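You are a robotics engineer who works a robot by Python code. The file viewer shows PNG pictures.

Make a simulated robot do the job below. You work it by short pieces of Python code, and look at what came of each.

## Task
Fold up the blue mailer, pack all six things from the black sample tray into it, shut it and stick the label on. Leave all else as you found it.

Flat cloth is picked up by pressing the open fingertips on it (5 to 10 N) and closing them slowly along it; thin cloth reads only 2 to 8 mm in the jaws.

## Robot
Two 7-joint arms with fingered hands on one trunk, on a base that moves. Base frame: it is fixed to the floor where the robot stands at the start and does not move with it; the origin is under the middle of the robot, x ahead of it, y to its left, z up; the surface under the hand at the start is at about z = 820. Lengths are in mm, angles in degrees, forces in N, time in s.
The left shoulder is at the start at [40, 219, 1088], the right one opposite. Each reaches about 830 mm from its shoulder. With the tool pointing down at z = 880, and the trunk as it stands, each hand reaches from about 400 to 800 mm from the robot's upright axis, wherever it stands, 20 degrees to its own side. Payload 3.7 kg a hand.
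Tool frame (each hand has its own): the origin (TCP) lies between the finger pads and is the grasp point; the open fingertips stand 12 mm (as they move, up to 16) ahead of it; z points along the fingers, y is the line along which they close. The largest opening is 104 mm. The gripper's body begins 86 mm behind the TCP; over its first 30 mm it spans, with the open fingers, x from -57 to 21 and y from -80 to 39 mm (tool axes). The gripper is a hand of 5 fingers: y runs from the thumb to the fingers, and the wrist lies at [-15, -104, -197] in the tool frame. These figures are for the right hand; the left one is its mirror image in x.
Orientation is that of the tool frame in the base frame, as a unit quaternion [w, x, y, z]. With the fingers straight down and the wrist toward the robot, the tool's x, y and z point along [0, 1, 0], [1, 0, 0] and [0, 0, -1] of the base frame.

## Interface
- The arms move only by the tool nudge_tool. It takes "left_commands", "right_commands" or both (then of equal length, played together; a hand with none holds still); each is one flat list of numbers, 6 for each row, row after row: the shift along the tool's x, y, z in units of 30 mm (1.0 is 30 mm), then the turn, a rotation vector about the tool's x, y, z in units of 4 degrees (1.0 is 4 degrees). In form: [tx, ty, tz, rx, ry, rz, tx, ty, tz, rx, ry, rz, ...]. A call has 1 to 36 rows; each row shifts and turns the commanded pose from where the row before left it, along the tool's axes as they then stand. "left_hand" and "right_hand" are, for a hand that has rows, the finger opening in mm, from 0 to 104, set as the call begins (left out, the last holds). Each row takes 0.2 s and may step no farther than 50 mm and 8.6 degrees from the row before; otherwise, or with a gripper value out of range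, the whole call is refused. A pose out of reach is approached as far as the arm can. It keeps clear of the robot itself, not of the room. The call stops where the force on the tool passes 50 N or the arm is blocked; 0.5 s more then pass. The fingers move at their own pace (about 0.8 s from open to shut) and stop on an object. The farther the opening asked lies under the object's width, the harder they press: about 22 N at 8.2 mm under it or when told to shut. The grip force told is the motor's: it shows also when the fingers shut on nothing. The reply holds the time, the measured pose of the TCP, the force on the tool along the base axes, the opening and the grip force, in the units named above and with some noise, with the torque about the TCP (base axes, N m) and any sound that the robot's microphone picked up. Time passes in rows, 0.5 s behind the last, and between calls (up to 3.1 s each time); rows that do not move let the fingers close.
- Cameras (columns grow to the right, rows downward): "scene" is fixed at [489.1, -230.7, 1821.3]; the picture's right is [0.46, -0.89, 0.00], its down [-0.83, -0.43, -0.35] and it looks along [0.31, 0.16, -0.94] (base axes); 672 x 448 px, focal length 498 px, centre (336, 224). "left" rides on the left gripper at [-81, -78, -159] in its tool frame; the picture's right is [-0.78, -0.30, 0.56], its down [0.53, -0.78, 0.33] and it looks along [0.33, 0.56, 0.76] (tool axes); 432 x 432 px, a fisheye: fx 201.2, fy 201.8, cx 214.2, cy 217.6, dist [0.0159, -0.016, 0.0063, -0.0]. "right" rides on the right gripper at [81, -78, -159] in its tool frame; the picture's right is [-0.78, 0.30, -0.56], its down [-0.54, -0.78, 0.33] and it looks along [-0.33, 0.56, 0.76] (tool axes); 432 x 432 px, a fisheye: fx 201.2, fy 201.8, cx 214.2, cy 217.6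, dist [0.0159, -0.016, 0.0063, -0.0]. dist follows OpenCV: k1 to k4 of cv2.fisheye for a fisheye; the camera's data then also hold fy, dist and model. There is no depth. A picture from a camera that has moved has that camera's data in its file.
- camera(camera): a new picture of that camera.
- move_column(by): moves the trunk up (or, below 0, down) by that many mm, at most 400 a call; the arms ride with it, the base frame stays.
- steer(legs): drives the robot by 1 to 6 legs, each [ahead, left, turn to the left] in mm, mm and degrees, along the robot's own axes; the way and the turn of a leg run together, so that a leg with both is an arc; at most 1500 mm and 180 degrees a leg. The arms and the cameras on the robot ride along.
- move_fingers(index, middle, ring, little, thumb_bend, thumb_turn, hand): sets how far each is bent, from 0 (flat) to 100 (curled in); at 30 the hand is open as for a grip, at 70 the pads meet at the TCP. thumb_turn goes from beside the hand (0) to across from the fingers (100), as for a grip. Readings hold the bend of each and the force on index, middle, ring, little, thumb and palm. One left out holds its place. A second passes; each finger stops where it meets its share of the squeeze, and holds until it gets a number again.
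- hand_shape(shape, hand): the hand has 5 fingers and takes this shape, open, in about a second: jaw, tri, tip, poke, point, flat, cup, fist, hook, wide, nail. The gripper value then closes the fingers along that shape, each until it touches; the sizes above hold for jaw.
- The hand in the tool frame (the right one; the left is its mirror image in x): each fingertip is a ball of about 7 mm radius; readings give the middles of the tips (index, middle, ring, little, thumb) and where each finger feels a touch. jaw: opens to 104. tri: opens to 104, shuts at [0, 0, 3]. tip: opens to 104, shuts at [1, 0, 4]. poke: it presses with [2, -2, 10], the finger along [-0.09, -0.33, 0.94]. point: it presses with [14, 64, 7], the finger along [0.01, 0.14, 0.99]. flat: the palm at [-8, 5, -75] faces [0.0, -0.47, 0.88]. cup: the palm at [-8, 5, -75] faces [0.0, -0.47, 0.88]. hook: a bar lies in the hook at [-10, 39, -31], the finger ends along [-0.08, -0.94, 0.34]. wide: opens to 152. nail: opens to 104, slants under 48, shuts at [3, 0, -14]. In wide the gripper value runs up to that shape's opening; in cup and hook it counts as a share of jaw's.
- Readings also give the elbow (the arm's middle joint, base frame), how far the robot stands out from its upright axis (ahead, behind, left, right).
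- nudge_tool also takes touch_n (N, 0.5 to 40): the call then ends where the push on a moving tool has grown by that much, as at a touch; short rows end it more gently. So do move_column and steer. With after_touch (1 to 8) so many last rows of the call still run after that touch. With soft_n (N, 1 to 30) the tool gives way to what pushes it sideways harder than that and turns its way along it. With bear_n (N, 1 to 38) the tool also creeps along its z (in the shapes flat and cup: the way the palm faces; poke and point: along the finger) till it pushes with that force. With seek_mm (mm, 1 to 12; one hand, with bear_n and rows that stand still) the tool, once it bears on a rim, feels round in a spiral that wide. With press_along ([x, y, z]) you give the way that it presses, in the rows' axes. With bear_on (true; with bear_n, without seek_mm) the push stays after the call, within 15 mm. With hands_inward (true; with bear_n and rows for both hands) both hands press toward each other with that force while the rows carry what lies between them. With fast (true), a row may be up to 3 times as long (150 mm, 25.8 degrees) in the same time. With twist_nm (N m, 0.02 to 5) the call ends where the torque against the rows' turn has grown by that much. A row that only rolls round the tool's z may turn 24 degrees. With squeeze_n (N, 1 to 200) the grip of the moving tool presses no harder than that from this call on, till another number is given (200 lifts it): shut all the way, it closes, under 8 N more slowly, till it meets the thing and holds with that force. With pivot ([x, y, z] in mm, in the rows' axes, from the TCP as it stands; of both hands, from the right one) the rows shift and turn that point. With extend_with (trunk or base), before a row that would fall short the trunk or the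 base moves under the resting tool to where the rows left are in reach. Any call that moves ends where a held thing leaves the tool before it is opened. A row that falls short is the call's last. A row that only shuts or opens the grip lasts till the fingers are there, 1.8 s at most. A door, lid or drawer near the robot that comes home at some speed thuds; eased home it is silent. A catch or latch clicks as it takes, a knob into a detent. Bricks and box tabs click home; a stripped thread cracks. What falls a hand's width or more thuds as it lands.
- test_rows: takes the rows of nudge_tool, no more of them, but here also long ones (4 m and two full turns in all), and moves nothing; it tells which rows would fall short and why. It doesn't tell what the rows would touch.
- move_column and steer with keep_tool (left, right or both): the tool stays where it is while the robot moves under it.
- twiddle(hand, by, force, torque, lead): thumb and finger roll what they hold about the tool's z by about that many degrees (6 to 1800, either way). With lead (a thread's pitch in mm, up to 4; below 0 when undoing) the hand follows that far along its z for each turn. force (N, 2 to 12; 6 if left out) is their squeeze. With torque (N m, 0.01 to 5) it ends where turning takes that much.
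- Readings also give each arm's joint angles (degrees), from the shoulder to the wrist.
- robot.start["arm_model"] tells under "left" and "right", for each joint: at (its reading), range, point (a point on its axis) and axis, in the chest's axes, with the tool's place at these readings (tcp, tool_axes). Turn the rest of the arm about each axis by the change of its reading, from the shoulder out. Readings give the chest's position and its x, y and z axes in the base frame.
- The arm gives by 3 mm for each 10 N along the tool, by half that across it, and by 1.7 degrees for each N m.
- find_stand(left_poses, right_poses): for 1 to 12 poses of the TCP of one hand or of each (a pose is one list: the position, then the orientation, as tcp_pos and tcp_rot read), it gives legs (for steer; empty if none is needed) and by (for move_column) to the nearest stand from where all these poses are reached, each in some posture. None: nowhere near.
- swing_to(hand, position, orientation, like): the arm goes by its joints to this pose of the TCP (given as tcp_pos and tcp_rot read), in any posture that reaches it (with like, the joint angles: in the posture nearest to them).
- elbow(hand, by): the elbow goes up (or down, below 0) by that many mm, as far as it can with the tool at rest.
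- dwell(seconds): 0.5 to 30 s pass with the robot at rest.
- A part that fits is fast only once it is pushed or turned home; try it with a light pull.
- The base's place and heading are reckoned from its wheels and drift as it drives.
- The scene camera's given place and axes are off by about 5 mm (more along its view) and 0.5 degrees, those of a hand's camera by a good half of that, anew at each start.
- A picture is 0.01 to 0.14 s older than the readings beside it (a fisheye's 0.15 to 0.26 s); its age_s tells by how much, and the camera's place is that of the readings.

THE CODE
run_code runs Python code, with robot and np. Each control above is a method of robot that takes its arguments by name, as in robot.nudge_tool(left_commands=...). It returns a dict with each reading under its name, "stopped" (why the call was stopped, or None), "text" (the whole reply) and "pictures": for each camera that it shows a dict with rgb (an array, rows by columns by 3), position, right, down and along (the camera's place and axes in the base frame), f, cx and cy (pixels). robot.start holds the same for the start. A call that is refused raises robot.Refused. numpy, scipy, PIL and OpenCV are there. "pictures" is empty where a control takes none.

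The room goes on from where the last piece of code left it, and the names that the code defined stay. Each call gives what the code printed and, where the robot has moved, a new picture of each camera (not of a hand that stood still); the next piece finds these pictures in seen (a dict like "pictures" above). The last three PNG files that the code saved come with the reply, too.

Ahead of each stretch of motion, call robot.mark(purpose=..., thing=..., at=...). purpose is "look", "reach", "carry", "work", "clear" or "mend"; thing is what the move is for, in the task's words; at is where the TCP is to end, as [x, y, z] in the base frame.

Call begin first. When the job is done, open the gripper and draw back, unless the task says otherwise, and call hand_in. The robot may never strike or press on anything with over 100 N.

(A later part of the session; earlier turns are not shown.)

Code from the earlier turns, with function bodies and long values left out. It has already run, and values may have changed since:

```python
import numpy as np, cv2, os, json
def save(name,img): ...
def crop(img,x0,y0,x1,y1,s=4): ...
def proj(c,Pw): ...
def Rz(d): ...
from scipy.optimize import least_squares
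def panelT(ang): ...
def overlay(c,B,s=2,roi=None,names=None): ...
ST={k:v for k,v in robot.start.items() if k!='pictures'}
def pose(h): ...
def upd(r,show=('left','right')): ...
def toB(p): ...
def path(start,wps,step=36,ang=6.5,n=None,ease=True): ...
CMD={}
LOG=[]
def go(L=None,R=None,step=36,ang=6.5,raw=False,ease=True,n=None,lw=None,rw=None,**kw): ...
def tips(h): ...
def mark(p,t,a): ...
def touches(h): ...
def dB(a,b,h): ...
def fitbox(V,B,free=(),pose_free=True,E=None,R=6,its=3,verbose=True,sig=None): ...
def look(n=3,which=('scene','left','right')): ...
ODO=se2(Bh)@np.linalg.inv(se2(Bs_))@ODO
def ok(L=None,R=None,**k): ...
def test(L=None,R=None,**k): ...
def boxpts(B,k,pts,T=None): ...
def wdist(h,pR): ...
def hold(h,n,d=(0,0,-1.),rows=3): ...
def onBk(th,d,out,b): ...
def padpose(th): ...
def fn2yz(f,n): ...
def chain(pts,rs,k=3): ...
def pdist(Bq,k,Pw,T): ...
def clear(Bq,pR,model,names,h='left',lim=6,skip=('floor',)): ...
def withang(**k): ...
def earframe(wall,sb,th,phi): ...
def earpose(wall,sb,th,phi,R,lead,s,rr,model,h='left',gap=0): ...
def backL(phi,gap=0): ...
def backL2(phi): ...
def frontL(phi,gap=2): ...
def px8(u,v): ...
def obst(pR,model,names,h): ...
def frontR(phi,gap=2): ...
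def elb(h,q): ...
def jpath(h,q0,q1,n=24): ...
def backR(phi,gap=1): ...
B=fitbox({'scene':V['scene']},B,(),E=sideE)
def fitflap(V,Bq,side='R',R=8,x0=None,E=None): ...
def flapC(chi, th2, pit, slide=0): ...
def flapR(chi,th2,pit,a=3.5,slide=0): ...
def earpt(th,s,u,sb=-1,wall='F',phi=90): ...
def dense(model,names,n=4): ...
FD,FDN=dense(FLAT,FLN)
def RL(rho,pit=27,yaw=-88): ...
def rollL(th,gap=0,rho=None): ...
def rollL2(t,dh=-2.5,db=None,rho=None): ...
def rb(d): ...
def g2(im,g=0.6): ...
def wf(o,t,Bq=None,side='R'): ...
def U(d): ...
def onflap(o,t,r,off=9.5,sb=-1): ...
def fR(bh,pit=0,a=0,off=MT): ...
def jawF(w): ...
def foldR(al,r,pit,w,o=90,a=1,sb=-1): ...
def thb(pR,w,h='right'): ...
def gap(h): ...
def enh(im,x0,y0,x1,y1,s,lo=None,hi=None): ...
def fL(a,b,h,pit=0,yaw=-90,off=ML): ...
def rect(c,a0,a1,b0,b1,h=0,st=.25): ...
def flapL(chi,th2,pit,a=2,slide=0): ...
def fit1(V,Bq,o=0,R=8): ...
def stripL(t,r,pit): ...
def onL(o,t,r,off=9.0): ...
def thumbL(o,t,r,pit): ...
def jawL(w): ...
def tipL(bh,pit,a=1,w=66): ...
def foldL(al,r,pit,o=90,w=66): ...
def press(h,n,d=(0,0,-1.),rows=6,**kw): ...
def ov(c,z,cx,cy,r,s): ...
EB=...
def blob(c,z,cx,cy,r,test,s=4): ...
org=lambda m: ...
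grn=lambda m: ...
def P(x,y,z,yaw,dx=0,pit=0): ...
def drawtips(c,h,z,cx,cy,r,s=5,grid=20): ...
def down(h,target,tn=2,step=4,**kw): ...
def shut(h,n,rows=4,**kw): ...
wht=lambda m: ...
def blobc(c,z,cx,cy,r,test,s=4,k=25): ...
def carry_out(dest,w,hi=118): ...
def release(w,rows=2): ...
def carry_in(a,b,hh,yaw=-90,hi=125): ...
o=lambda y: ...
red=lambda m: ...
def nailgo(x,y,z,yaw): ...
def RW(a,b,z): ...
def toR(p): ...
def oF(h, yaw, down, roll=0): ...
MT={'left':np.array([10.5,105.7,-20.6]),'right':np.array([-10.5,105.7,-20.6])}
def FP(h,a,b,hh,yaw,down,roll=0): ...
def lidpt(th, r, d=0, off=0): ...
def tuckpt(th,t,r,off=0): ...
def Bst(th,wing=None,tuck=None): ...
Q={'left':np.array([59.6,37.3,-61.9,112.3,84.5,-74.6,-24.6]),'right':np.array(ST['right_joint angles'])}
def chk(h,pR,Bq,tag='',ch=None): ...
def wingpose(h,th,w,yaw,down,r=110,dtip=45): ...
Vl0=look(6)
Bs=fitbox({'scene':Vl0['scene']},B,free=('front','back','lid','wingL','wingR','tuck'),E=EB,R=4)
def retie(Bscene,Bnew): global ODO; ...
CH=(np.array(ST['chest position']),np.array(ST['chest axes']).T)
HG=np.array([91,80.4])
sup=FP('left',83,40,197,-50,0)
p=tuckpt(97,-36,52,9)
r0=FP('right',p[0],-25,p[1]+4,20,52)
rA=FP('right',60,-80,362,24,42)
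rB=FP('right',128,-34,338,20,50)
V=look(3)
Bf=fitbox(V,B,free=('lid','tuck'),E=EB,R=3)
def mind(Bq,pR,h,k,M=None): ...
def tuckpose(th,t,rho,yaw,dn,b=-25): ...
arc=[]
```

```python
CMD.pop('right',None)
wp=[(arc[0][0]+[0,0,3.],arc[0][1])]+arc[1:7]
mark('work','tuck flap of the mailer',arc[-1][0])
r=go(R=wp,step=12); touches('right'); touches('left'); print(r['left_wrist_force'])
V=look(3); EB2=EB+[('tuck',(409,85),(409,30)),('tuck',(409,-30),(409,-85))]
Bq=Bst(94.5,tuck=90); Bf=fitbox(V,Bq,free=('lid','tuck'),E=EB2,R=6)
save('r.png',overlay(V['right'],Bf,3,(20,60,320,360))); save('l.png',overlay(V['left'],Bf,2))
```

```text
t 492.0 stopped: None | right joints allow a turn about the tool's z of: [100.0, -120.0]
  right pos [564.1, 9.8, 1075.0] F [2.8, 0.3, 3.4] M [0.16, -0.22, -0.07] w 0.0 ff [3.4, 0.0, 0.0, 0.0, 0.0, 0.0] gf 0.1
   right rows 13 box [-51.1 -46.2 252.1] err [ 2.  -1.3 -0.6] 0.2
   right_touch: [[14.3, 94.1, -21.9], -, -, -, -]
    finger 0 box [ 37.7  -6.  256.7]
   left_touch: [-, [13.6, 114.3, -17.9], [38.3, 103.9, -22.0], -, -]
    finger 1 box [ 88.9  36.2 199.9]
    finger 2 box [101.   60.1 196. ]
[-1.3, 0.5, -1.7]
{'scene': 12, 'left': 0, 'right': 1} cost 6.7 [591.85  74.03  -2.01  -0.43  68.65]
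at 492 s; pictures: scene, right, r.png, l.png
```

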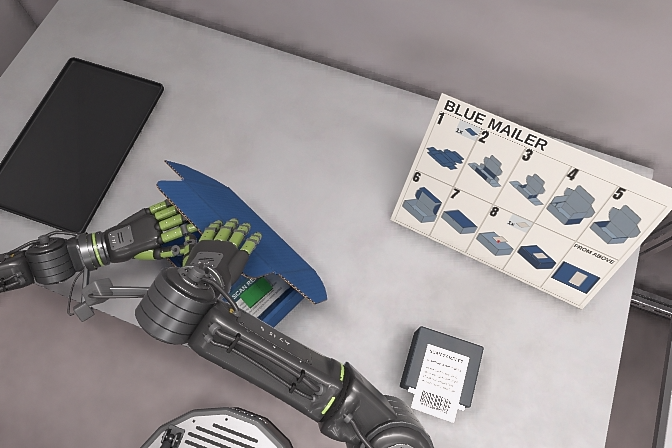

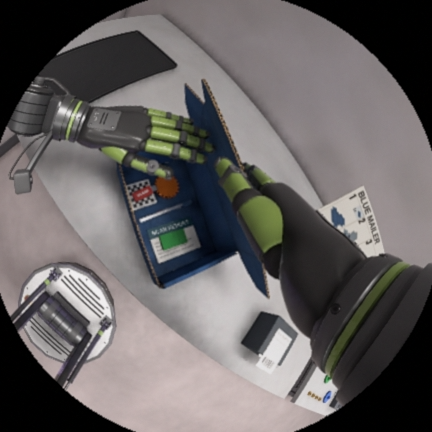

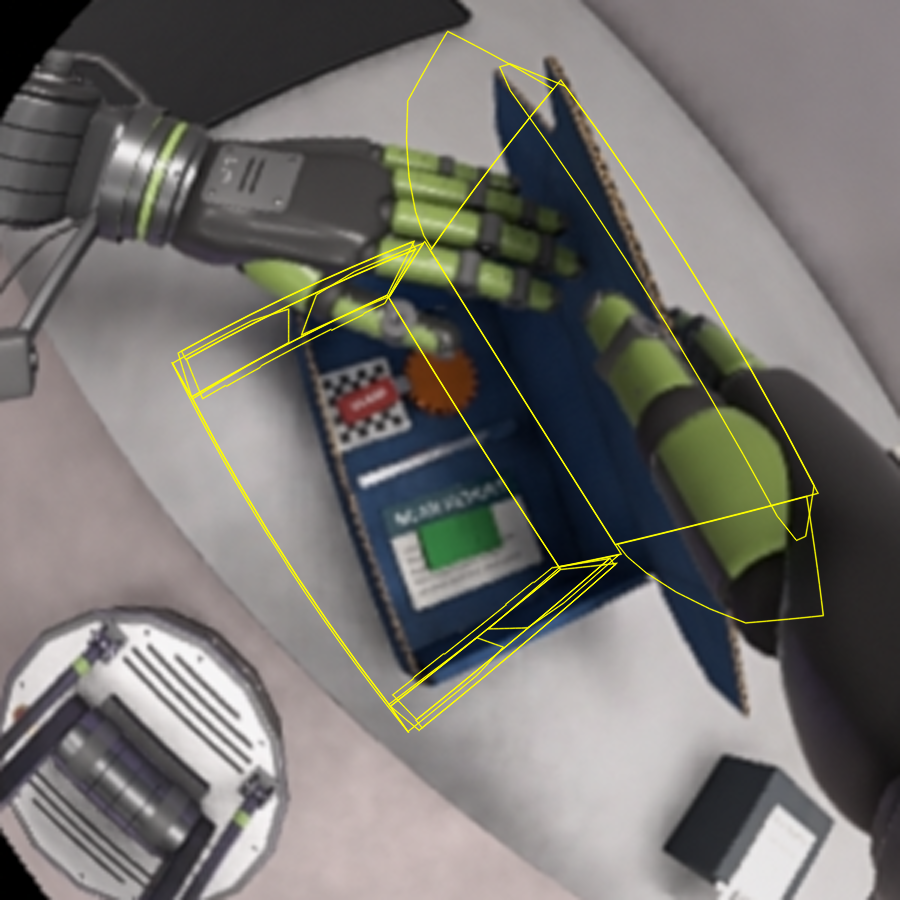

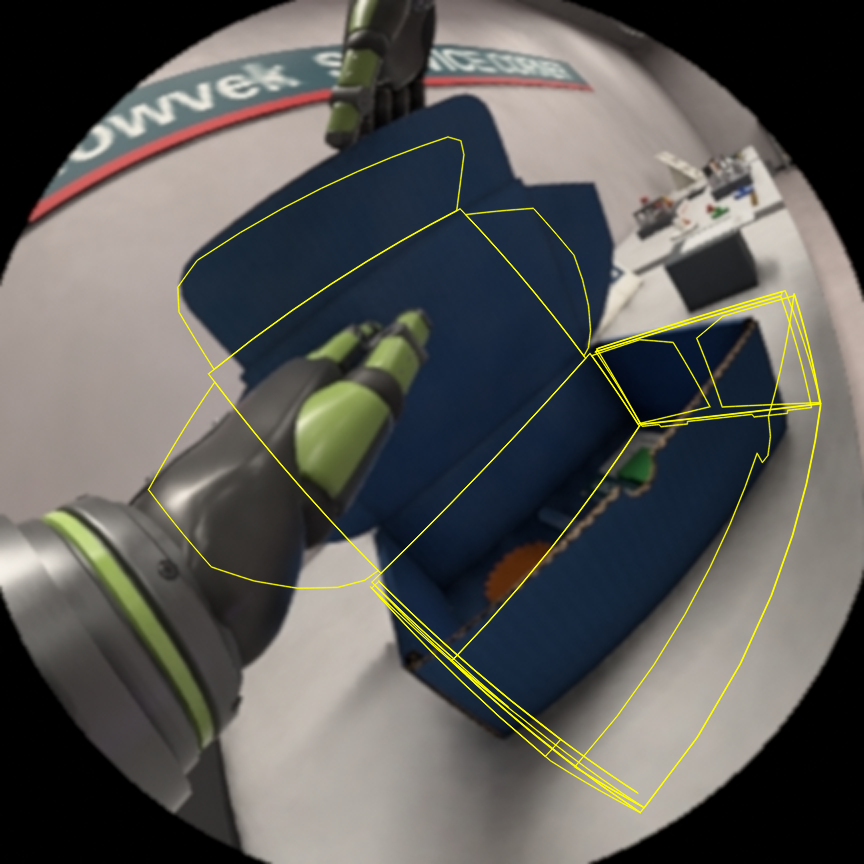

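```python
V=look(5); Vm=V
save('r.png',g2(crop(V['right']['rgb'],100,60,300,320,4),0.7)); save('l.png',g2(crop(V['left']['rgb'],70,30,410,390,3),0.7)); save('s.png',crop(V['scene']['rgb'],130,140,350,360,4))
```

```text
at 492 s; pictures: r.png, l.png, s.png
```

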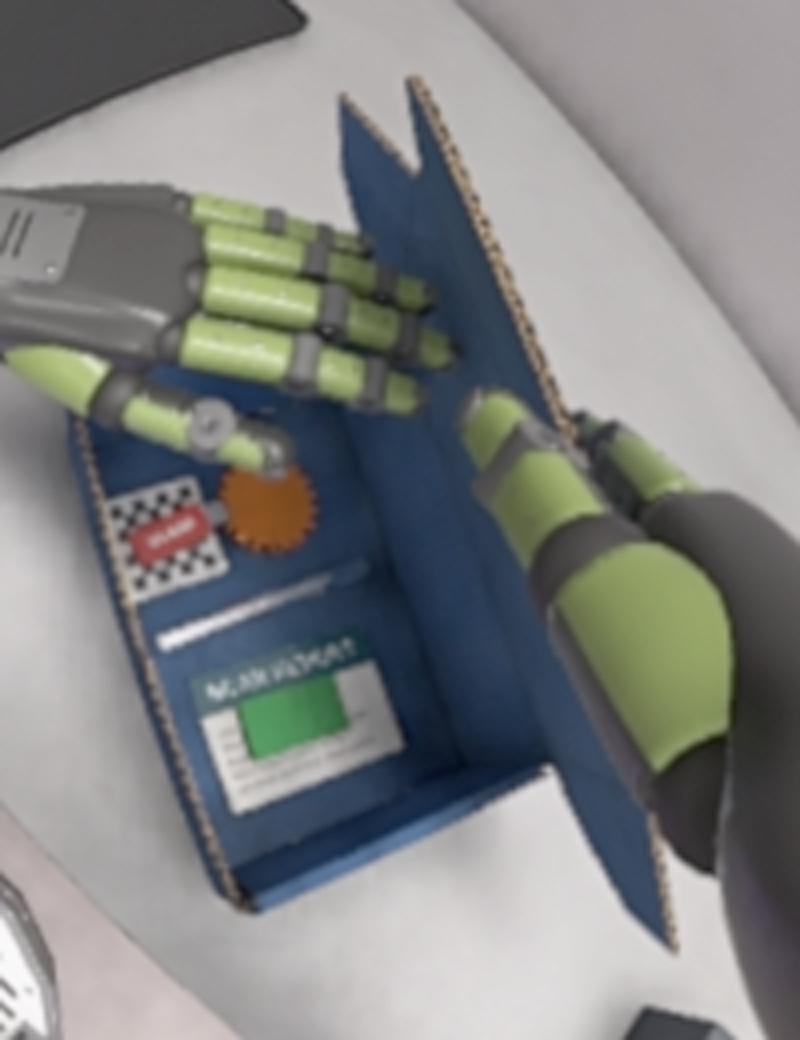

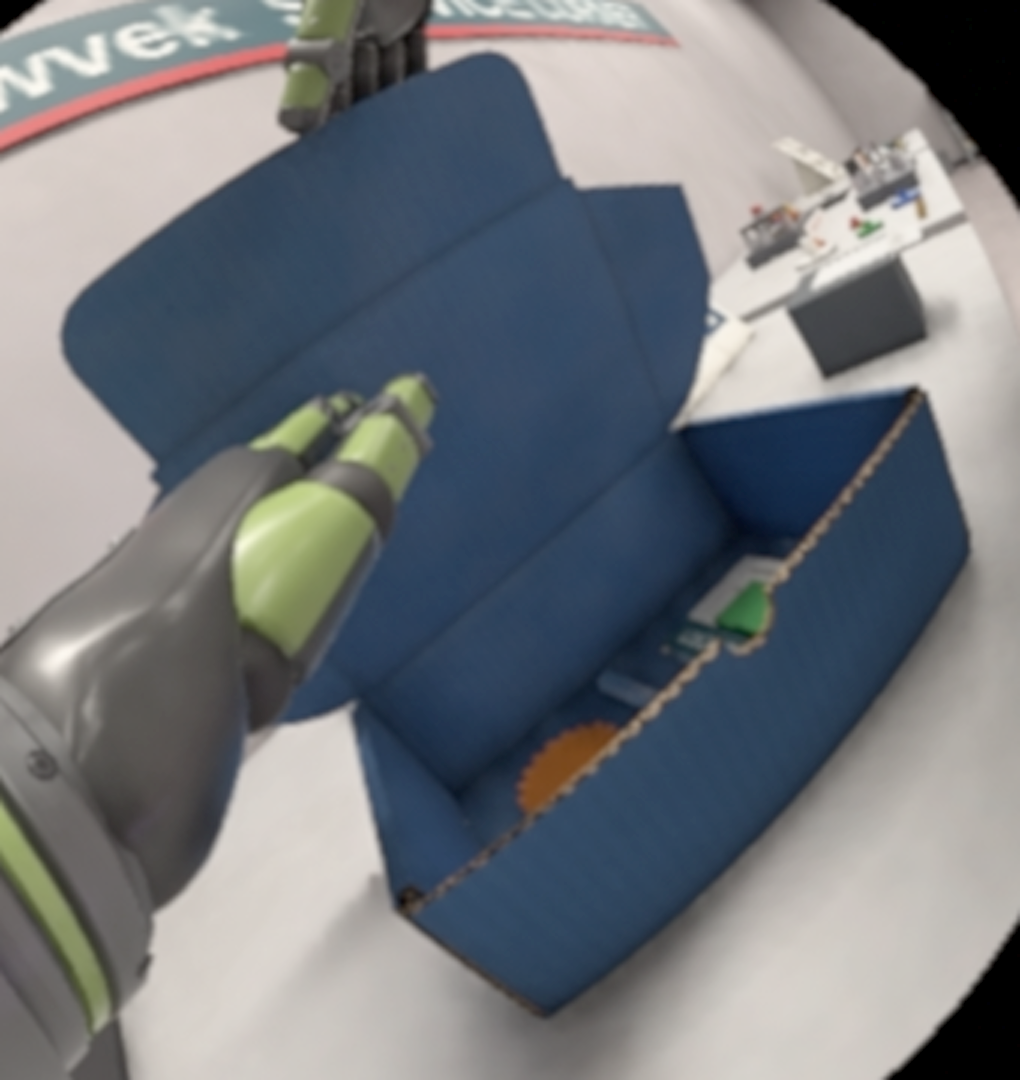

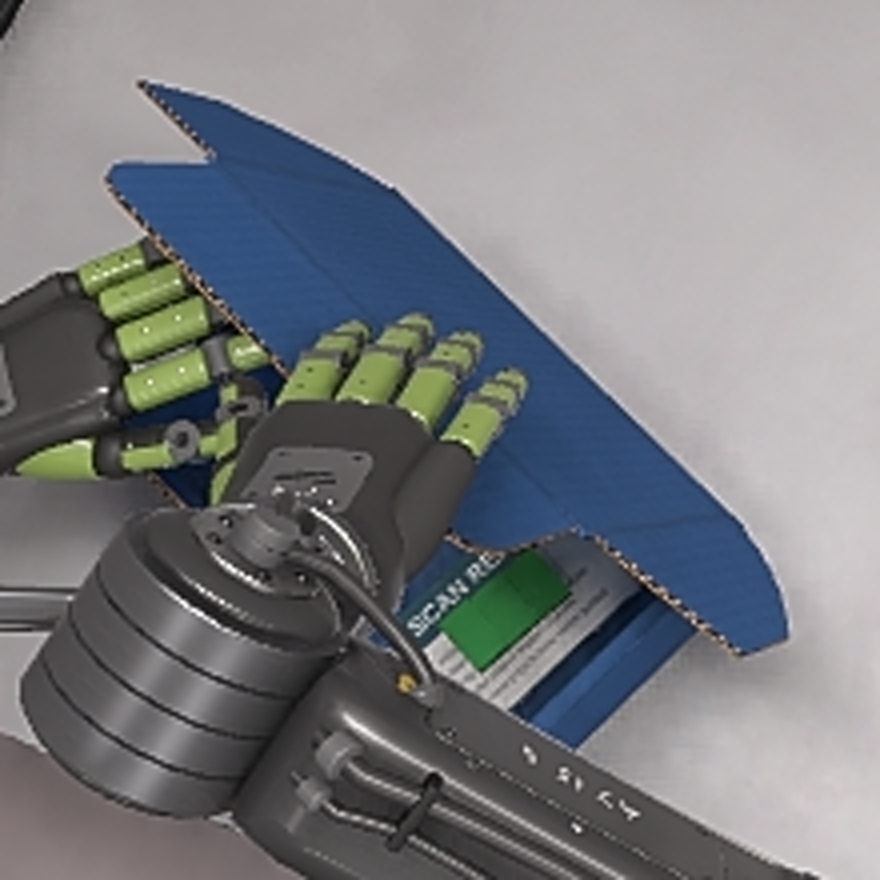

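```python
def fitpts(V,B0,obs,free=('lid','tuck'),tilt=False):
    def mk(x):
        Bq=dict(B0); Bq['ang']=dict(B0['ang']); Bq['x'],Bq['y'],Bq['yaw']=x[:3]
        for i,k in enumerate(free): Bq['ang'][k]=x[3+i]
        if tilt: Bq['tilt']=x[-3:]
        return Bq
    x0=np.r_[B0['x'],B0['y'],B0['yaw'],[B0['ang'][k] for k in free],[0,0,0] if tilt else []]
    def res(x):
        Bq=mk(x); T=panelT(Bq['ang']); return np.concatenate([proj(V[c],boxpts(Bq,k,[pt],T))[0]-uv for c,k,pt,uv in obs])
    s=least_squares(res,x0,loss='soft_l1'); print(np.round(s.x,1),np.round(s.fun,1)); return mk(s.x)
cr=lambda x0,y0,s:(lambda u,v:np.array([x0+(u+.5)/s-.5,y0+(v+.5)/s-.5]))
fr,fl,fs=cr(100,60,4),cr(70,30,3),cr(130,140,4)
obs=[('right','front',(-166.3,-126.5),fr(240,903)),('right','wingL',(300.5,191.5),fr(343,96)),('right','wingR',(300.5,-191.5),fr(675,950)),('right','back',(167.5,-126.5),fr(550,765)),
('left','front',(-166.3,126.5),fl(408,912)),('left','front',(-166.3,-126.5),fl(918,392)),('left','front',(-85.3,126.5),fl(545,1010)),('left','lid',(333,118.5),fl(153,472)),('left','lid',(333,-118.5),fl(570,178)),('left','wingR',(300.5,-191.5),fl(681,186)),('left','back',(167.5,126.5),fl(357,703)),
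('scene','wingL',(300.5,191.5),fs(140,82)),('scene','wingR',(300.5,-191.5),fs(740,655)),('scene','lid',(333,118.5),fs(213,157)),('scene','lid',(333,-118.5),fs(582,530)),('scene','tuck',(404,104),fs(110,172)),('left','tuck',(404,104),fl(66,330)),('left','tuck',(404,-104),fl(500,55))]
B0=Bst(60,tuck=20); B0['yaw']=-15; B0['x']+=40
Bm=fitpts(V,B0,obs,('lid','tuck','back','front','wingL','wingR')); Bmt=fitpts(V,Bm,obs,('lid','tuck','back','front','wingL','wingR'),True)
save('r.png',overlay(V['right'],Bm,3,(60,60,320,360))); save('s.png',overlay(V['scene'],Bm,4,(130,140,350,360)))
```

```text
[643.   66.5 -17.3  33.5  10.1  82.3  88.   10.6   1.3] [-0.7 -0.  -0.4 -0.4  0.  -0.9  1.6 -1.7 -2.2 -3.1  1.4 -1.3  0.9 -0.1  0.5  0.7 -0.2 -0.1 -0.1 -1.1 -0.9 -2.2 -0.3 -0.5 -1.2 -0.2 -0.4 -1.7  0.2  0.4 -0.2
  1.   0.7 -1.5 -0.6  0.1]
[644.8  65.9 -17.3  27.8  11.4  86.7  86.8   9.6   0.6  -0.    0.3  -2.6] [-0.5 -0.3 -0.5 -0.4 -0.  -1.  -0.4 -1.  -0.4 -2.   1.6  0.4  1.5 -0.5  0.7  1.2 -0.1  0.2 -0.1 -0.9  0.2 -0.4 -0.3 -0.6 -1.1 -0.3 -0.4 -1.6  0.2  0.4 -0.1
  1.   0.9 -1.  -0.5  0.4]
at 492 s; pictures: r.png, s.png
```

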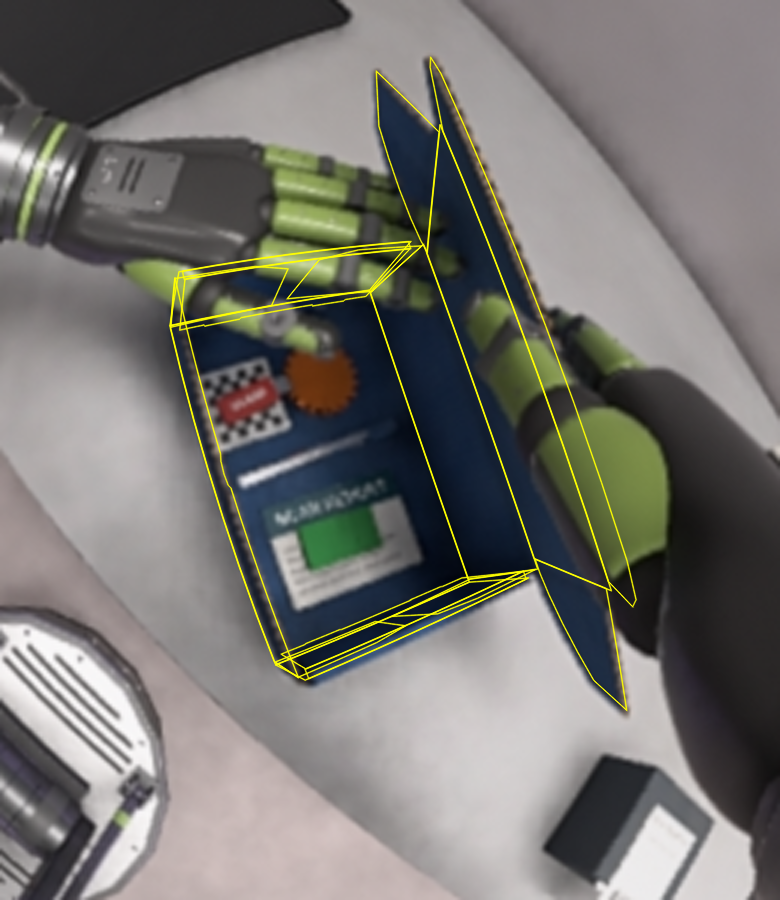

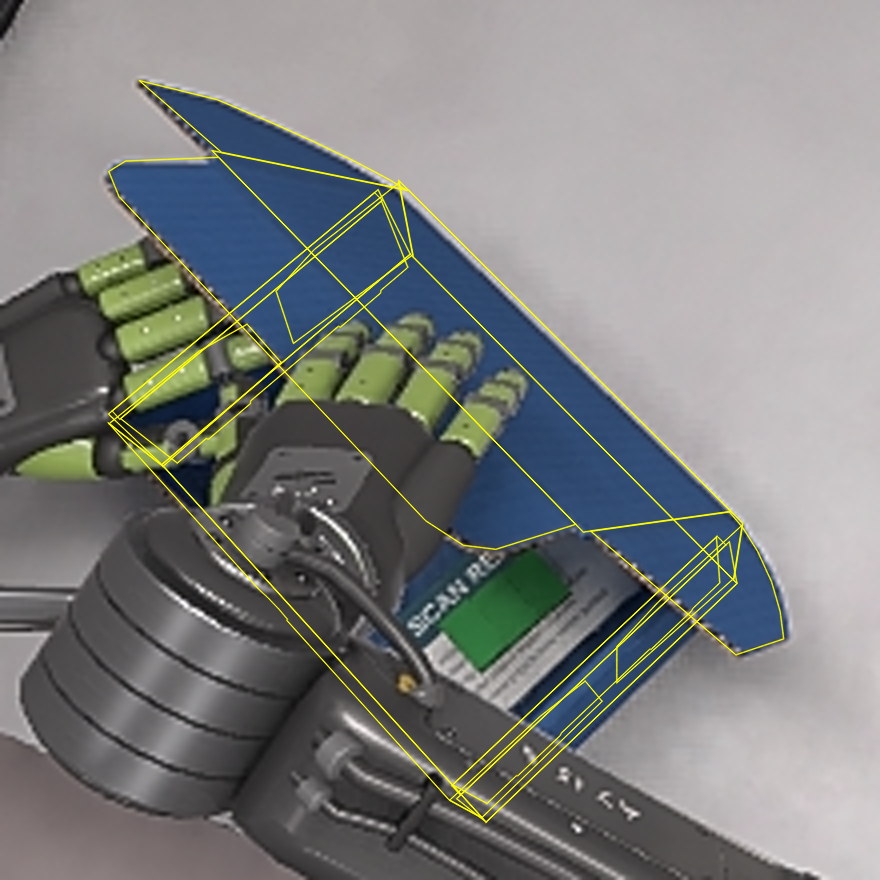

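```python
Bold=dict(B); B.update(x=644.5,y=66.,yaw=-17.3); B['tilt']=[0,0,-2.]; B['ang']=dict(Bmt['ang'])
def hinge(): 
    global HG; HG=toB(boxpts(B,'lid',[(167.5,0)])[0])[[0,2]]; return HG
print(hinge(),np.round(toB(boxpts(B,'lid',[(333,0)])[0]),1),180-B['ang']['back']-B['ang']['lid'])
print('L',np.round([toB(t) for t in tips('left')],0).tolist()); print('R',np.round([toB(t) for t in tips('right')],0).tolist())
print(clear(B,pose('left'),FD,FDN,'left',lim=25),'|',clear(B,pose('right'),FD,FDN,'right',lim=15), LOG[-1]['left_finger forces'])
for t in (50,60,70,80,90): print(t,clear(Bst(65.5,tuck=t),pose('left'),FD,FDN,'left',lim=25))
print(np.round(toB(CH[0])),ST['left_joint angles'],ST['right_joint angles'])
```

```text
[88.41 78.6 ] [ 20.9  -0.  226.5] 65.4597986371707
L [[5.0, 41.0, 194.0], [23.0, 57.0, 195.0], [25.0, 82.0, 192.0], [12.0, 110.0, 185.0], [-47.0, 33.0, 183.0]]
R [[8.0, -4.0, 261.0], [28.0, -15.0, 251.0], [37.0, -36.0, 258.0], [38.0, -66.0, 273.0], [-38.0, -4.0, 288.0]]
lid:r1 wingL:l16 tuck:m22 low:wr138 | tuck:i-2 low:m246 [0.0, 1.0, 1.5, 0.0, 0.0, 0.0]
50 lid:r1 wingL:l16 tuck:m22 low:wr138
60 lid:r1 wingL:l16 tuck:m22 low:wr138
70 lid:r1 wingL:l16 tuck:m16 low:wr138
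80 lid:r1 wingL:l16 tuck:i4 low:wr138
90 lid:r1 wingL:l16 tuck:i-9 low:wr138
[-477. -249.  266.] [84.2, 58.7, -97.2, 109.9, 38.6, -1.4, 44.6] [104.9, 23.5, -70.5, 98.7, 84.1, -99.9, 59.8]
at 492 s; pictures: none, as the robot has not moved
```

```python
TH0=65.5
def tuckpose(th,t,rho,yaw,dn,b,pen=0):
    Bq=Bst(th,tuck=t)
    for off in np.arange(50,0,-0.5):
        p=tuckpt(th,t,rho,off); q=FP('right',p[0],b,p[1],yaw,dn)
        if mind(Bq,q,'right','tuck')[0]<-pen: return q,off
p0,R0=pose('right'); CMD.pop('right',None); u=np.radians(180-TH0+11); nrm=dB(np.sin(u),0,-np.cos(u)); rad=dB(np.cos(u),0,np.sin(u))
e1=(p0+nrm*22+rad*3,R0); 
e2,_=tuckpose(78,4,54,30,58,15); e2=(e2[0]+nrm*7,e2[1])
e3,_=tuckpose(78,4,58,20,62,56); e3=(e3[0]+nrm*4,e3[1])
arc=[]
for th,t,rho,dn in [(72,7,59,62),(TH0,12,60,62),(TH0,30,60,60),(TH0,50,60,57),(TH0,70,59,54),(TH0,90,58,50),(TH0,104,57,46),(TH0,116,56,43)]:
    q,off=tuckpose(th,t,rho,20,dn,56); arc.append(q); print(t,off,np.round(toB(q[0]+q[1]@MT['right'])),mind(Bst(th,tuck=t),q,'right','tuck'))
Q['right']=np.array(ST['right_joint angles'])
for q in (e1,e2,e3,arc[1],arc[4],arc[-1]): chk('right',q,Bst(78,tuck=4))
test(R=[e1,e2,e3]+arc,step=14)
```

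```text
7 19.5 [ 31.  56. 295.] (np.float64(-0.4630954658210449), 'i', array([ 14.,  74., 305.]))
12 17.0 [ -1.  56. 285.] (np.float64(-0.14783258045386383), 'i', array([-16.,  75., 292.]))
30 12.5 [-21.  56. 271.] (np.float64(-0.0924782872091221), 'i', array([-36.,  75., 278.]))
50 9.5 [-34.  56. 252.] (np.float64(-0.2415177861415163), 'm', array([-35.,  56., 252.]))
70 9.0 [-38.  56. 231.] (np.float64(-0.49341206000699067), 'm', array([-39.,  56., 231.]))
90 9.0 [-35.  56. 211.] (np.float64(-0.19790747856857926), 'm', array([-36.,  56., 211.]))
104 8.5 [-29.  56. 198.] (np.float64(-0.48298872474184407), 'm', array([-30.,  56., 197.]))
116 8.5 [-21.  56. 189.] (np.float64(-0.28490437919758627), 'm', array([-22.,  56., 188.]))
 right [106, 23, -70, 93, 84, -100, 55] e0/0 elb [-42, -395, 355] | tuck:r-10 low:m261
 right [112, 8, -72, 66, 85, -106, 54] e0/0 elb [-73, -323, 392] | tuck:i7 low:m294
 right [116, -8, -74, 40, 84, -108, 55] e0/0 elb [-124, -248, 407] | tuck:i3 low:m294
 right [114, -5, -73, 59, 87, -110, 71] e0/0 elb [-111, -259, 399] |  low:m277
 right [108, -2, -76, 83, 81, -106, 89] e0/0 elb [-90, -268, 368] |  low:m223
 right [103, 1, -84, 95, 69, -101, 97] e0/0 elb [-76, -277, 342] |  low:m181
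28 rows: every row is in reach
at 492 s; pictures: scene
```

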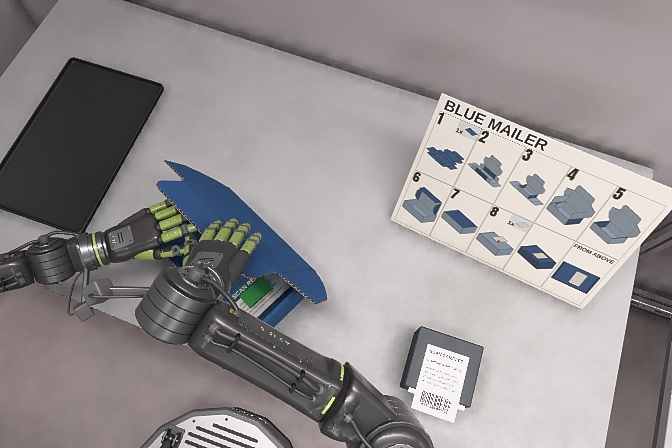

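```python
mark('mend','tuck flap of the mailer',arc[2][0])
r=go(R=[e1,e2,e3]+arc[:3],step=14); touches('right'); touches('left'); print(r['left_wrist_force'],r['left_finger forces'])
V=look(3)
EB3=[('front',(-166.3,120),(-166.3,15)),('front',(-166.3,-15),(-166.3,-120)),('front',(-85.3,120),(-85.3,-120)),('outR',(80,-212),(-80,-212)),('tuck',(409,85),(409,30)),('tuck',(409,-10),(409,-85)),('wingL',(248,191.5),(295,191.5)),('wingL',(303,184.3),(323,127)),('wingR',(248,-191.5),(295,-191.5)),('wingR',(303,-184.3),(323,-127)),('wingR',(200,-163.5),(240,-190.3)),('tuck',(340,113.9),(382,113.1)),('tuck',(340,-113.9),(382,-113.1))]
Bf=fitbox(V,Bst(TH0,tuck=28),free=('lid','tuck'),E=EB3,R=5)
save('r.png',overlay(V['right'],Bf,3,(60,60,360,380))); save('l.png',overlay(V['left'],Bf,2))
```

```text
t 496.3 stopped: None | right joints allow a turn about the tool's z of: [30.0, -130.0]
  right pos [533.1, 132.4, 1107.9] F [2.9, -1.0, 2.0] M [0.01, -0.23, -0.18] w 0.0 ff [3.9, 0.2, 0.0, 0.0, 0.0, 0.1] gf 0.1
   right rows 19 box [-126.1   30.3  285. ] err [-1.2  1.4 -0.3] 0.5
   right_touch: [[13.5, 96.4, -23.7], -, -, -, -]
    finger 0 box [-37.6  76.5 277.2]
   left_touch: [-, [13.6, 112.3, -16.7], [37.0, 104.2, -22.3], -, -]
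    finger 1 box [ 29.3  57.5 197.7]
    finger 2 box [ 30.2  82.8 196.4]
[-4.3, 1.0, -2.1] [0.1, 3.8, 1.2, 0.1, 0.0, 0.1]
{'scene': 29, 'left': 1, 'right': 0} cost 15.3 [653.42  63.29 -17.3   33.72  14.37]
at 497 s; pictures: scene, right, r.png, l.png
```

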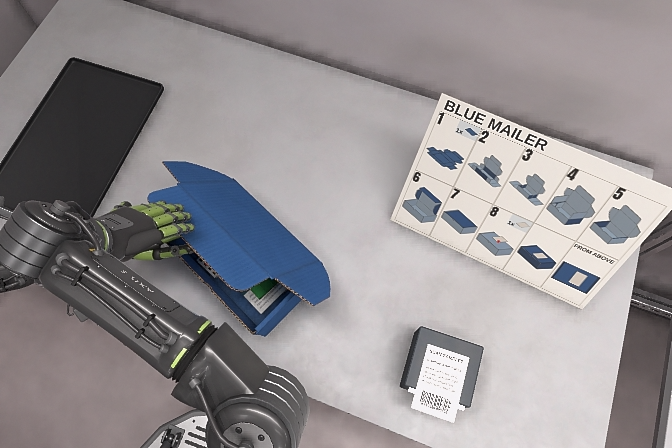

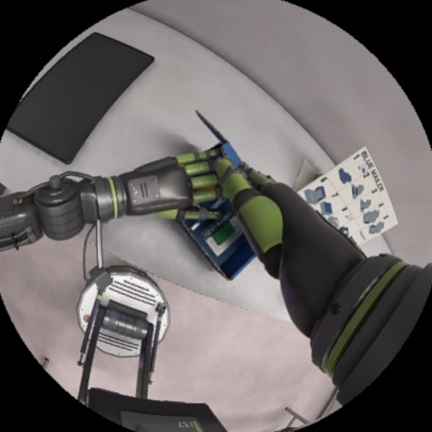

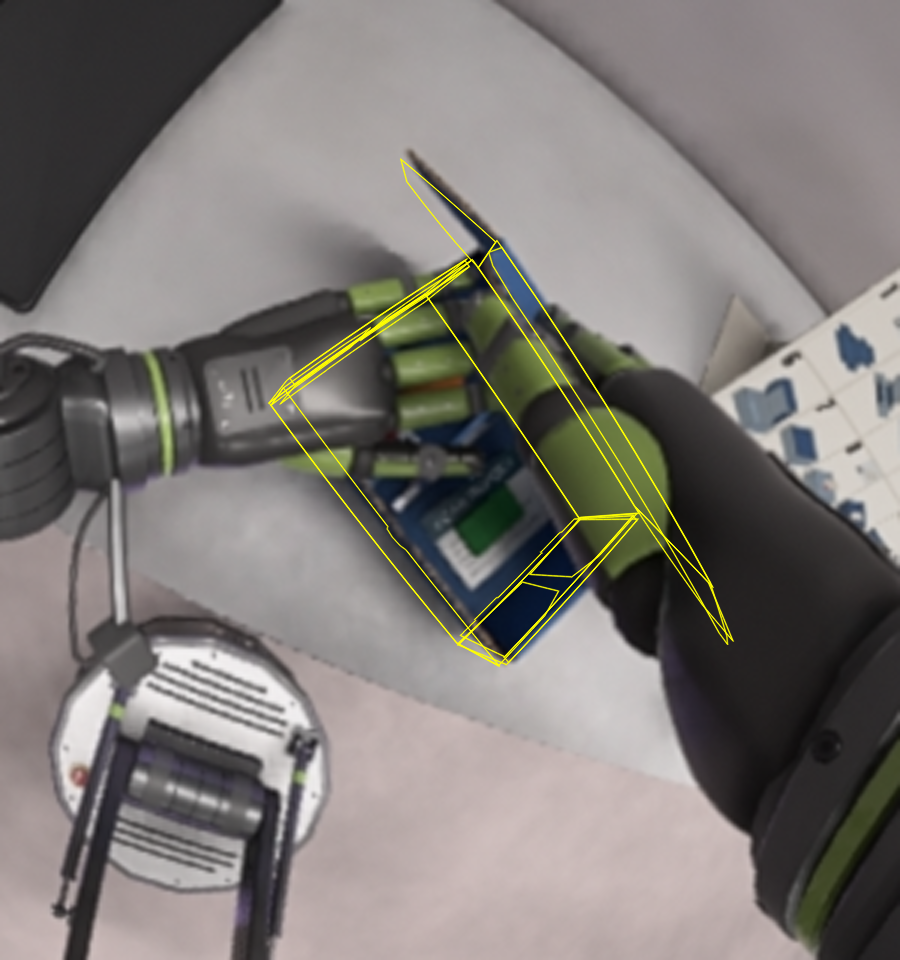

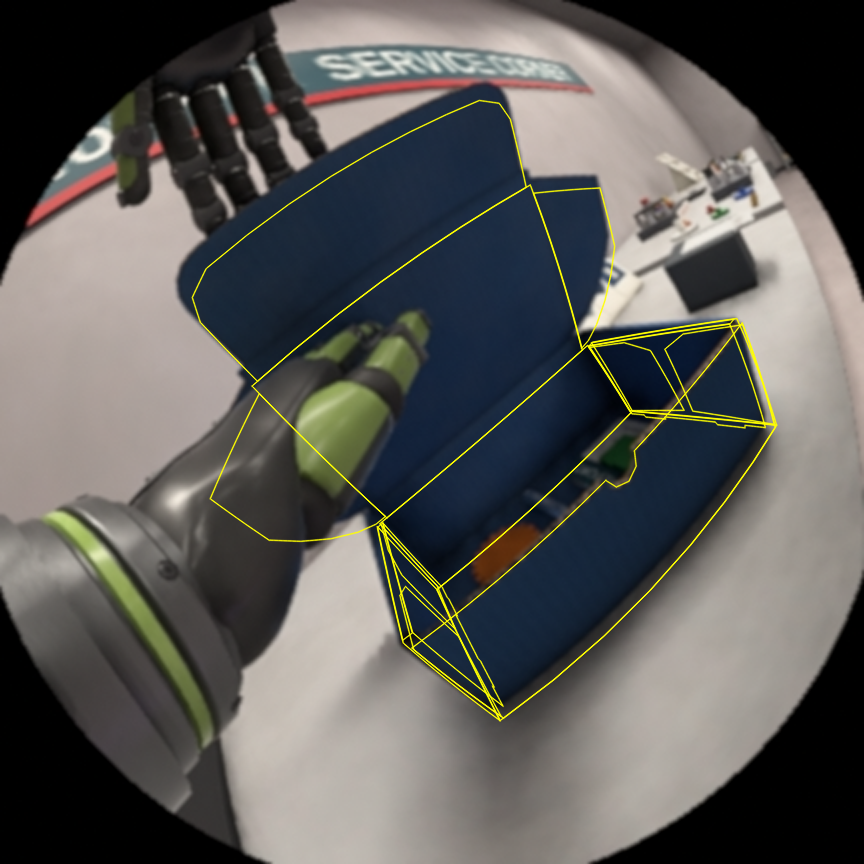

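```python
V=look(5); Vm=V
save('l.png',g2(crop(V['left']['rgb'],70,30,410,390,3),0.7)); save('s.png',crop(V['scene']['rgb'],130,140,350,360,4)); save('r.png',g2(crop(V['right']['rgb'],150,90,290,300,5),0.7))
for r_ in LOG:
    for h in ('left','right'):
        if r_.get(h+'_touch') and r_['clock']<200 and h+'_finger forces' in r_ and r_[h+'_shape'] in ('flat','jaw','nail') and max(r_[h+'_finger forces'])<8: print(r_['clock'],h[0],r_[h+'_shape'],r_[h+'_finger forces'],r_[h+'_wrist_force'])
```

```text
7.1 l jaw [0.0, 0.0, 0.1, 0.0, 1.1, 0.1] [-0.5, 0.3, 1.1]
13.8 r nail [0.0, 0.0, 0.0, 0.0, 4.7, 0.1] [-2.4, -1.3, 2.0]
32.5 r nail [0.1, 0.0, 0.0, 0.1, 3.7, 0.1] [-3.8, -0.4, 0.1]
33.8 r nail [0.1, 0.0, 0.0, 0.0, 1.8, 0.1] [-2.1, 0.9, -0.1]
35.0 r nail [0.0, 0.1, 0.0, 0.1, 0.5, 0.0] [-0.4, 1.3, 0.3]
36.5 l jaw [2.3, 1.6, 0.1, 0.0, 0.0, 0.1] [-1.4, 1.7, 4.5]
36.5 r nail [0.0, 0.0, 0.0, 0.0, 0.4, 0.0] [-1.3, -0.6, -0.8]
37.7 l jaw [1.3, 0.9, 0.0, 0.1, 0.1, 0.1] [-0.4, 0.7, 1.4]
37.7 r nail [0.0, 0.0, 0.0, 0.0, 0.5, 0.0] [0.5, -0.2, 0.8]
38.8 r nail [0.0, 0.0, 0.1, 0.0, 0.4, 0.0] [-1.3, 0.8, 1.0]
41.7 l jaw [6.9, 0.0, 0.1, 0.1, 7.2, 0.1] [3.4, -1.6, 14.6]
41.7 r nail [0.0, 0.1, 0.1, 0.0, 4.9, 0.0] [-4.9, -1.5, 1.4]
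43.4 r nail [0.0, 0.0, 0.0, 0.0, 0.3, 0.1] [0.0, -0.3, 0.1]
45.2 r nail [0.0, 0.0, 0.0, 0.0, 0.3, 0.1] [-0.5, 0.2, -0.1]
57.0 l jaw [0.3, 0.1, 0.0, 0.0, 0.0, 0.0] [0.5, -0.2, 0.7]
70.7 l jaw [0.8, 0.0, 0.0, 0.0, 6.6, 0.1] [2.4, -1.1, 8.0]
80.9 r nail [7.9, 0.0, 0.0, 0.0, 7.8, 0.0] [-0.3, 0.2, -0.5]
91.2 l flat [0.0, 0.7, 0.0, 0.1, 0.1, 0.1] [0.8, -0.7, -1.4]
93.9 l flat [0.0, 0.6, 0.0, 0.0, 0.1, 0.0] [-0.4, -0.4, -0.5]
98.2 l flat [0.1, 0.0, 0.6, 0.1, 0.1, 0.0] [0.1, 0.6, -0.7]
100.5 l flat [1.0, 0.1, 0.1, 0.0, 0.1, 0.0] [-0.9, 0.1, -1.7]
101.5 l flat [2.7, 0.0, 0.1, 0.0, 0.0, 0.0] [-0.3, 0.4, -3.2]
102.4 l flat [2.5, 0.0, 0.0, 0.1, 0.1, 0.0] [0.0, -0.1, -2.5]
105.7 l flat [1.9, 0.1, 0.0, 0.0, 0.0, 0.0] [1.6, -0.3, -1.0]
110.5 l flat [1.0, 0.0, 0.0, 0.1, 0.0, 0.1] [0.5, 0.3, 1.2]
118.1 l flat [0.0, 0.6, 0.1, 0.0, 0.0, 0.0] [0.2, 1.4, 0.5]
119.3 l flat [0.1, 0.6, 0.1, 0.0, 0.0, 0.0] [0.7, 0.2, 0.4]
120.8 l flat [0.0, 0.6, 0.0, 0.1, 0.1, 0.0] [-0.7, -0.3, 0.6]
128.5 l flat [0.9, 0.0, 0.0, 0.1, 0.1, 0.1] [1.2, 1.2, 0.0]
129.8 l flat [0.6, 0.0, 0.1, 0.1, 0.0, 0.0] [0.3, 0.6, 0.4]
135.9 l flat [0.0, 3.0, 0.0, 0.0, 0.1, 0.0] [-1.8, 1.1, 3.1]
154.6 r flat [0.0, 0.8, 0.1, 0.0, 0.0, 0.0] [-0.8, -0.4, 0.2]
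156.0 r flat [0.1, 0.6, 0.0, 0.0, 0.0, 0.1] [-0.3, -0.4, 0.8]
164.6 r flat [0.7, 0.0, 0.0, 0.0, 0.1, 0.0] [0.5, 0.3, -0.3]
166.7 r flat [0.8, 0.0, 0.0, 0.0, 0.0, 0.1] [0.7, 0.1, -0.1]
198.6 l flat [0.0, 0.0, 0.3, 0.0, 0.0, 0.0] [-0.5, 0.0, 0.5]
at 497 s; pictures: l.png, s.png, r.png
```

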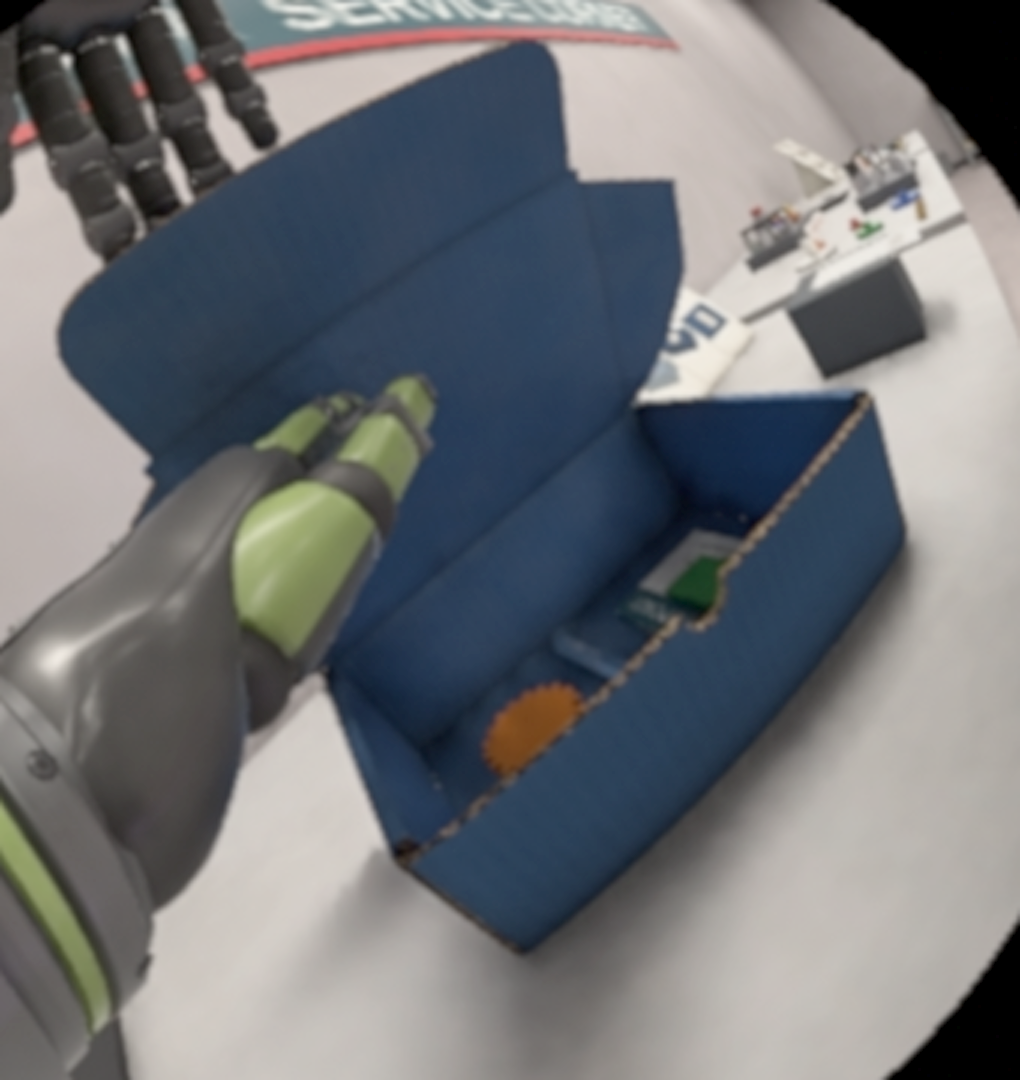

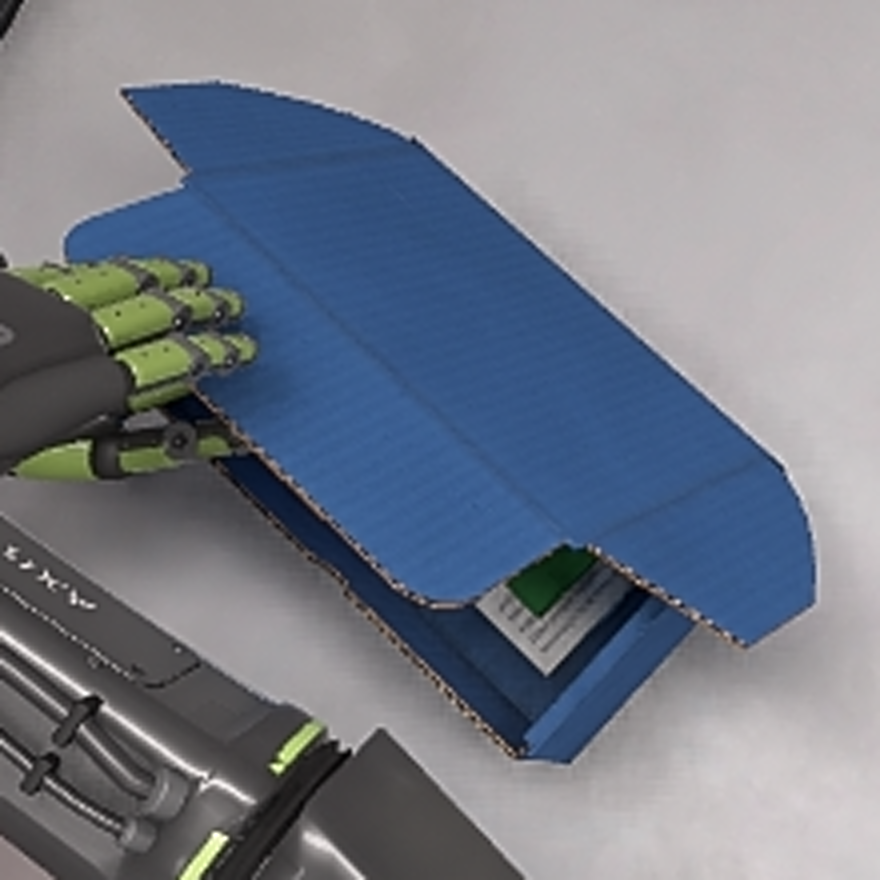

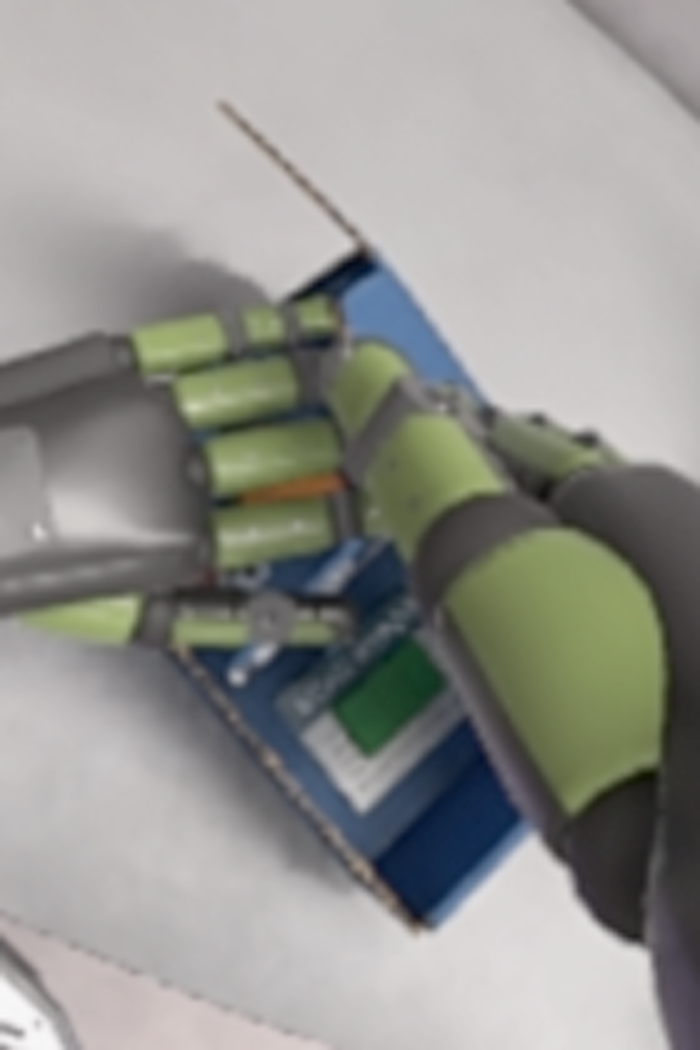

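```python
fr=cr(150,90,5)
obs=[('right','front',(-166.3,-126.5),fr(422,930)),('right','wingL',(300.5,191.5),fr(222,102)),
('left','front',(-166.3,126.5),fl(403,860)),('left','front',(-166.3,-126.5),fl(866,396)),('left','front',(-85.3,126.5),fl(523,948)),('left','front',(-85.3,-126.5),fl(903,538)),('left','lid',(333,118.5),fl(147,468)),('left','lid',(333,-118.5),fl(575,172)),('left','wingR',(300.5,-191.5),fl(672,182)),('left','back',(167.5,126.5),fl(328,668)),('left','back',(167.5,-126.5),fl(636,402)),
('scene','wingL',(300.5,191.5),fs(122,91)),('scene','wingR',(300.5,-191.5),fs(746,645)),('scene','lid',(333,118.5),fs(186,178)),('scene','lid',(333,-118.5),fs(578,545)),('scene','back',(167.5,126.5),fs(414,140)),('scene','front',(-166.3,-126.5),fs(520,757)),('scene','tuck',(404,104),fs(66,240)),('scene','tuck',(404,-104),fs(440,605)),('left','tuck',(404,104),fl(62,325)),('left','tuck',(404,-104),fl(538,44))]
Bt=fitpts(V,Bf,obs,('lid','tuck','back','front','wingL','wingR'),True)
for k,pt in [('floor',(85.3,129)),('floor',(85.3,-129)),('floor',(-85.3,129)),('floor',(-85.3,-129)),('lid',(167.5,70)),('lid',(333,70)),('tuck',(409,70))]: print(k,pt,np.round(toB(boxpts(Bt,k,[pt])[0]),1))
save('l.png',overlay(V['left'],Bt,2))
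```

```text
[678.2  56.6 -15.2  33.9  13.4  87.7  86.8   8.8  -0.5   0.3  -6.6   9.8] [-0.8 -0.  -0.5  0.2  0.6 -3.3  0.1 -0.4  1.2 -1.1  0.1  0.8  1.  -0.2  0.1  0.4 -0.4 -0.3  0.3 -0.9 -0.4  1.7 -0.4 -1.  -0.9 -0.  -0.6 -1.4 -1.5 -0.2 -1.6
 -0.3 -3.6 -0.4  0.1  0.1 -4.1 -2.7  2.3 -1.1  0.3  1.5]
floor (85.3, 129) [113.5 130.6  20.1]
floor (85.3, -129) [ 122.7 -122.6   18.7]
floor (-85.3, 129) [-52.8 124.7   0.9]
floor (-85.3, -129) [ -43.7 -128.5   -0.6]
lid (167.5, 70) [109.5  72.  100.3]
lid (333, 70) [  9.1  67.7 228.1]
tuck (409, 70) [-49.3  65.3 274.4]
at 497 s; pictures: l.png
```

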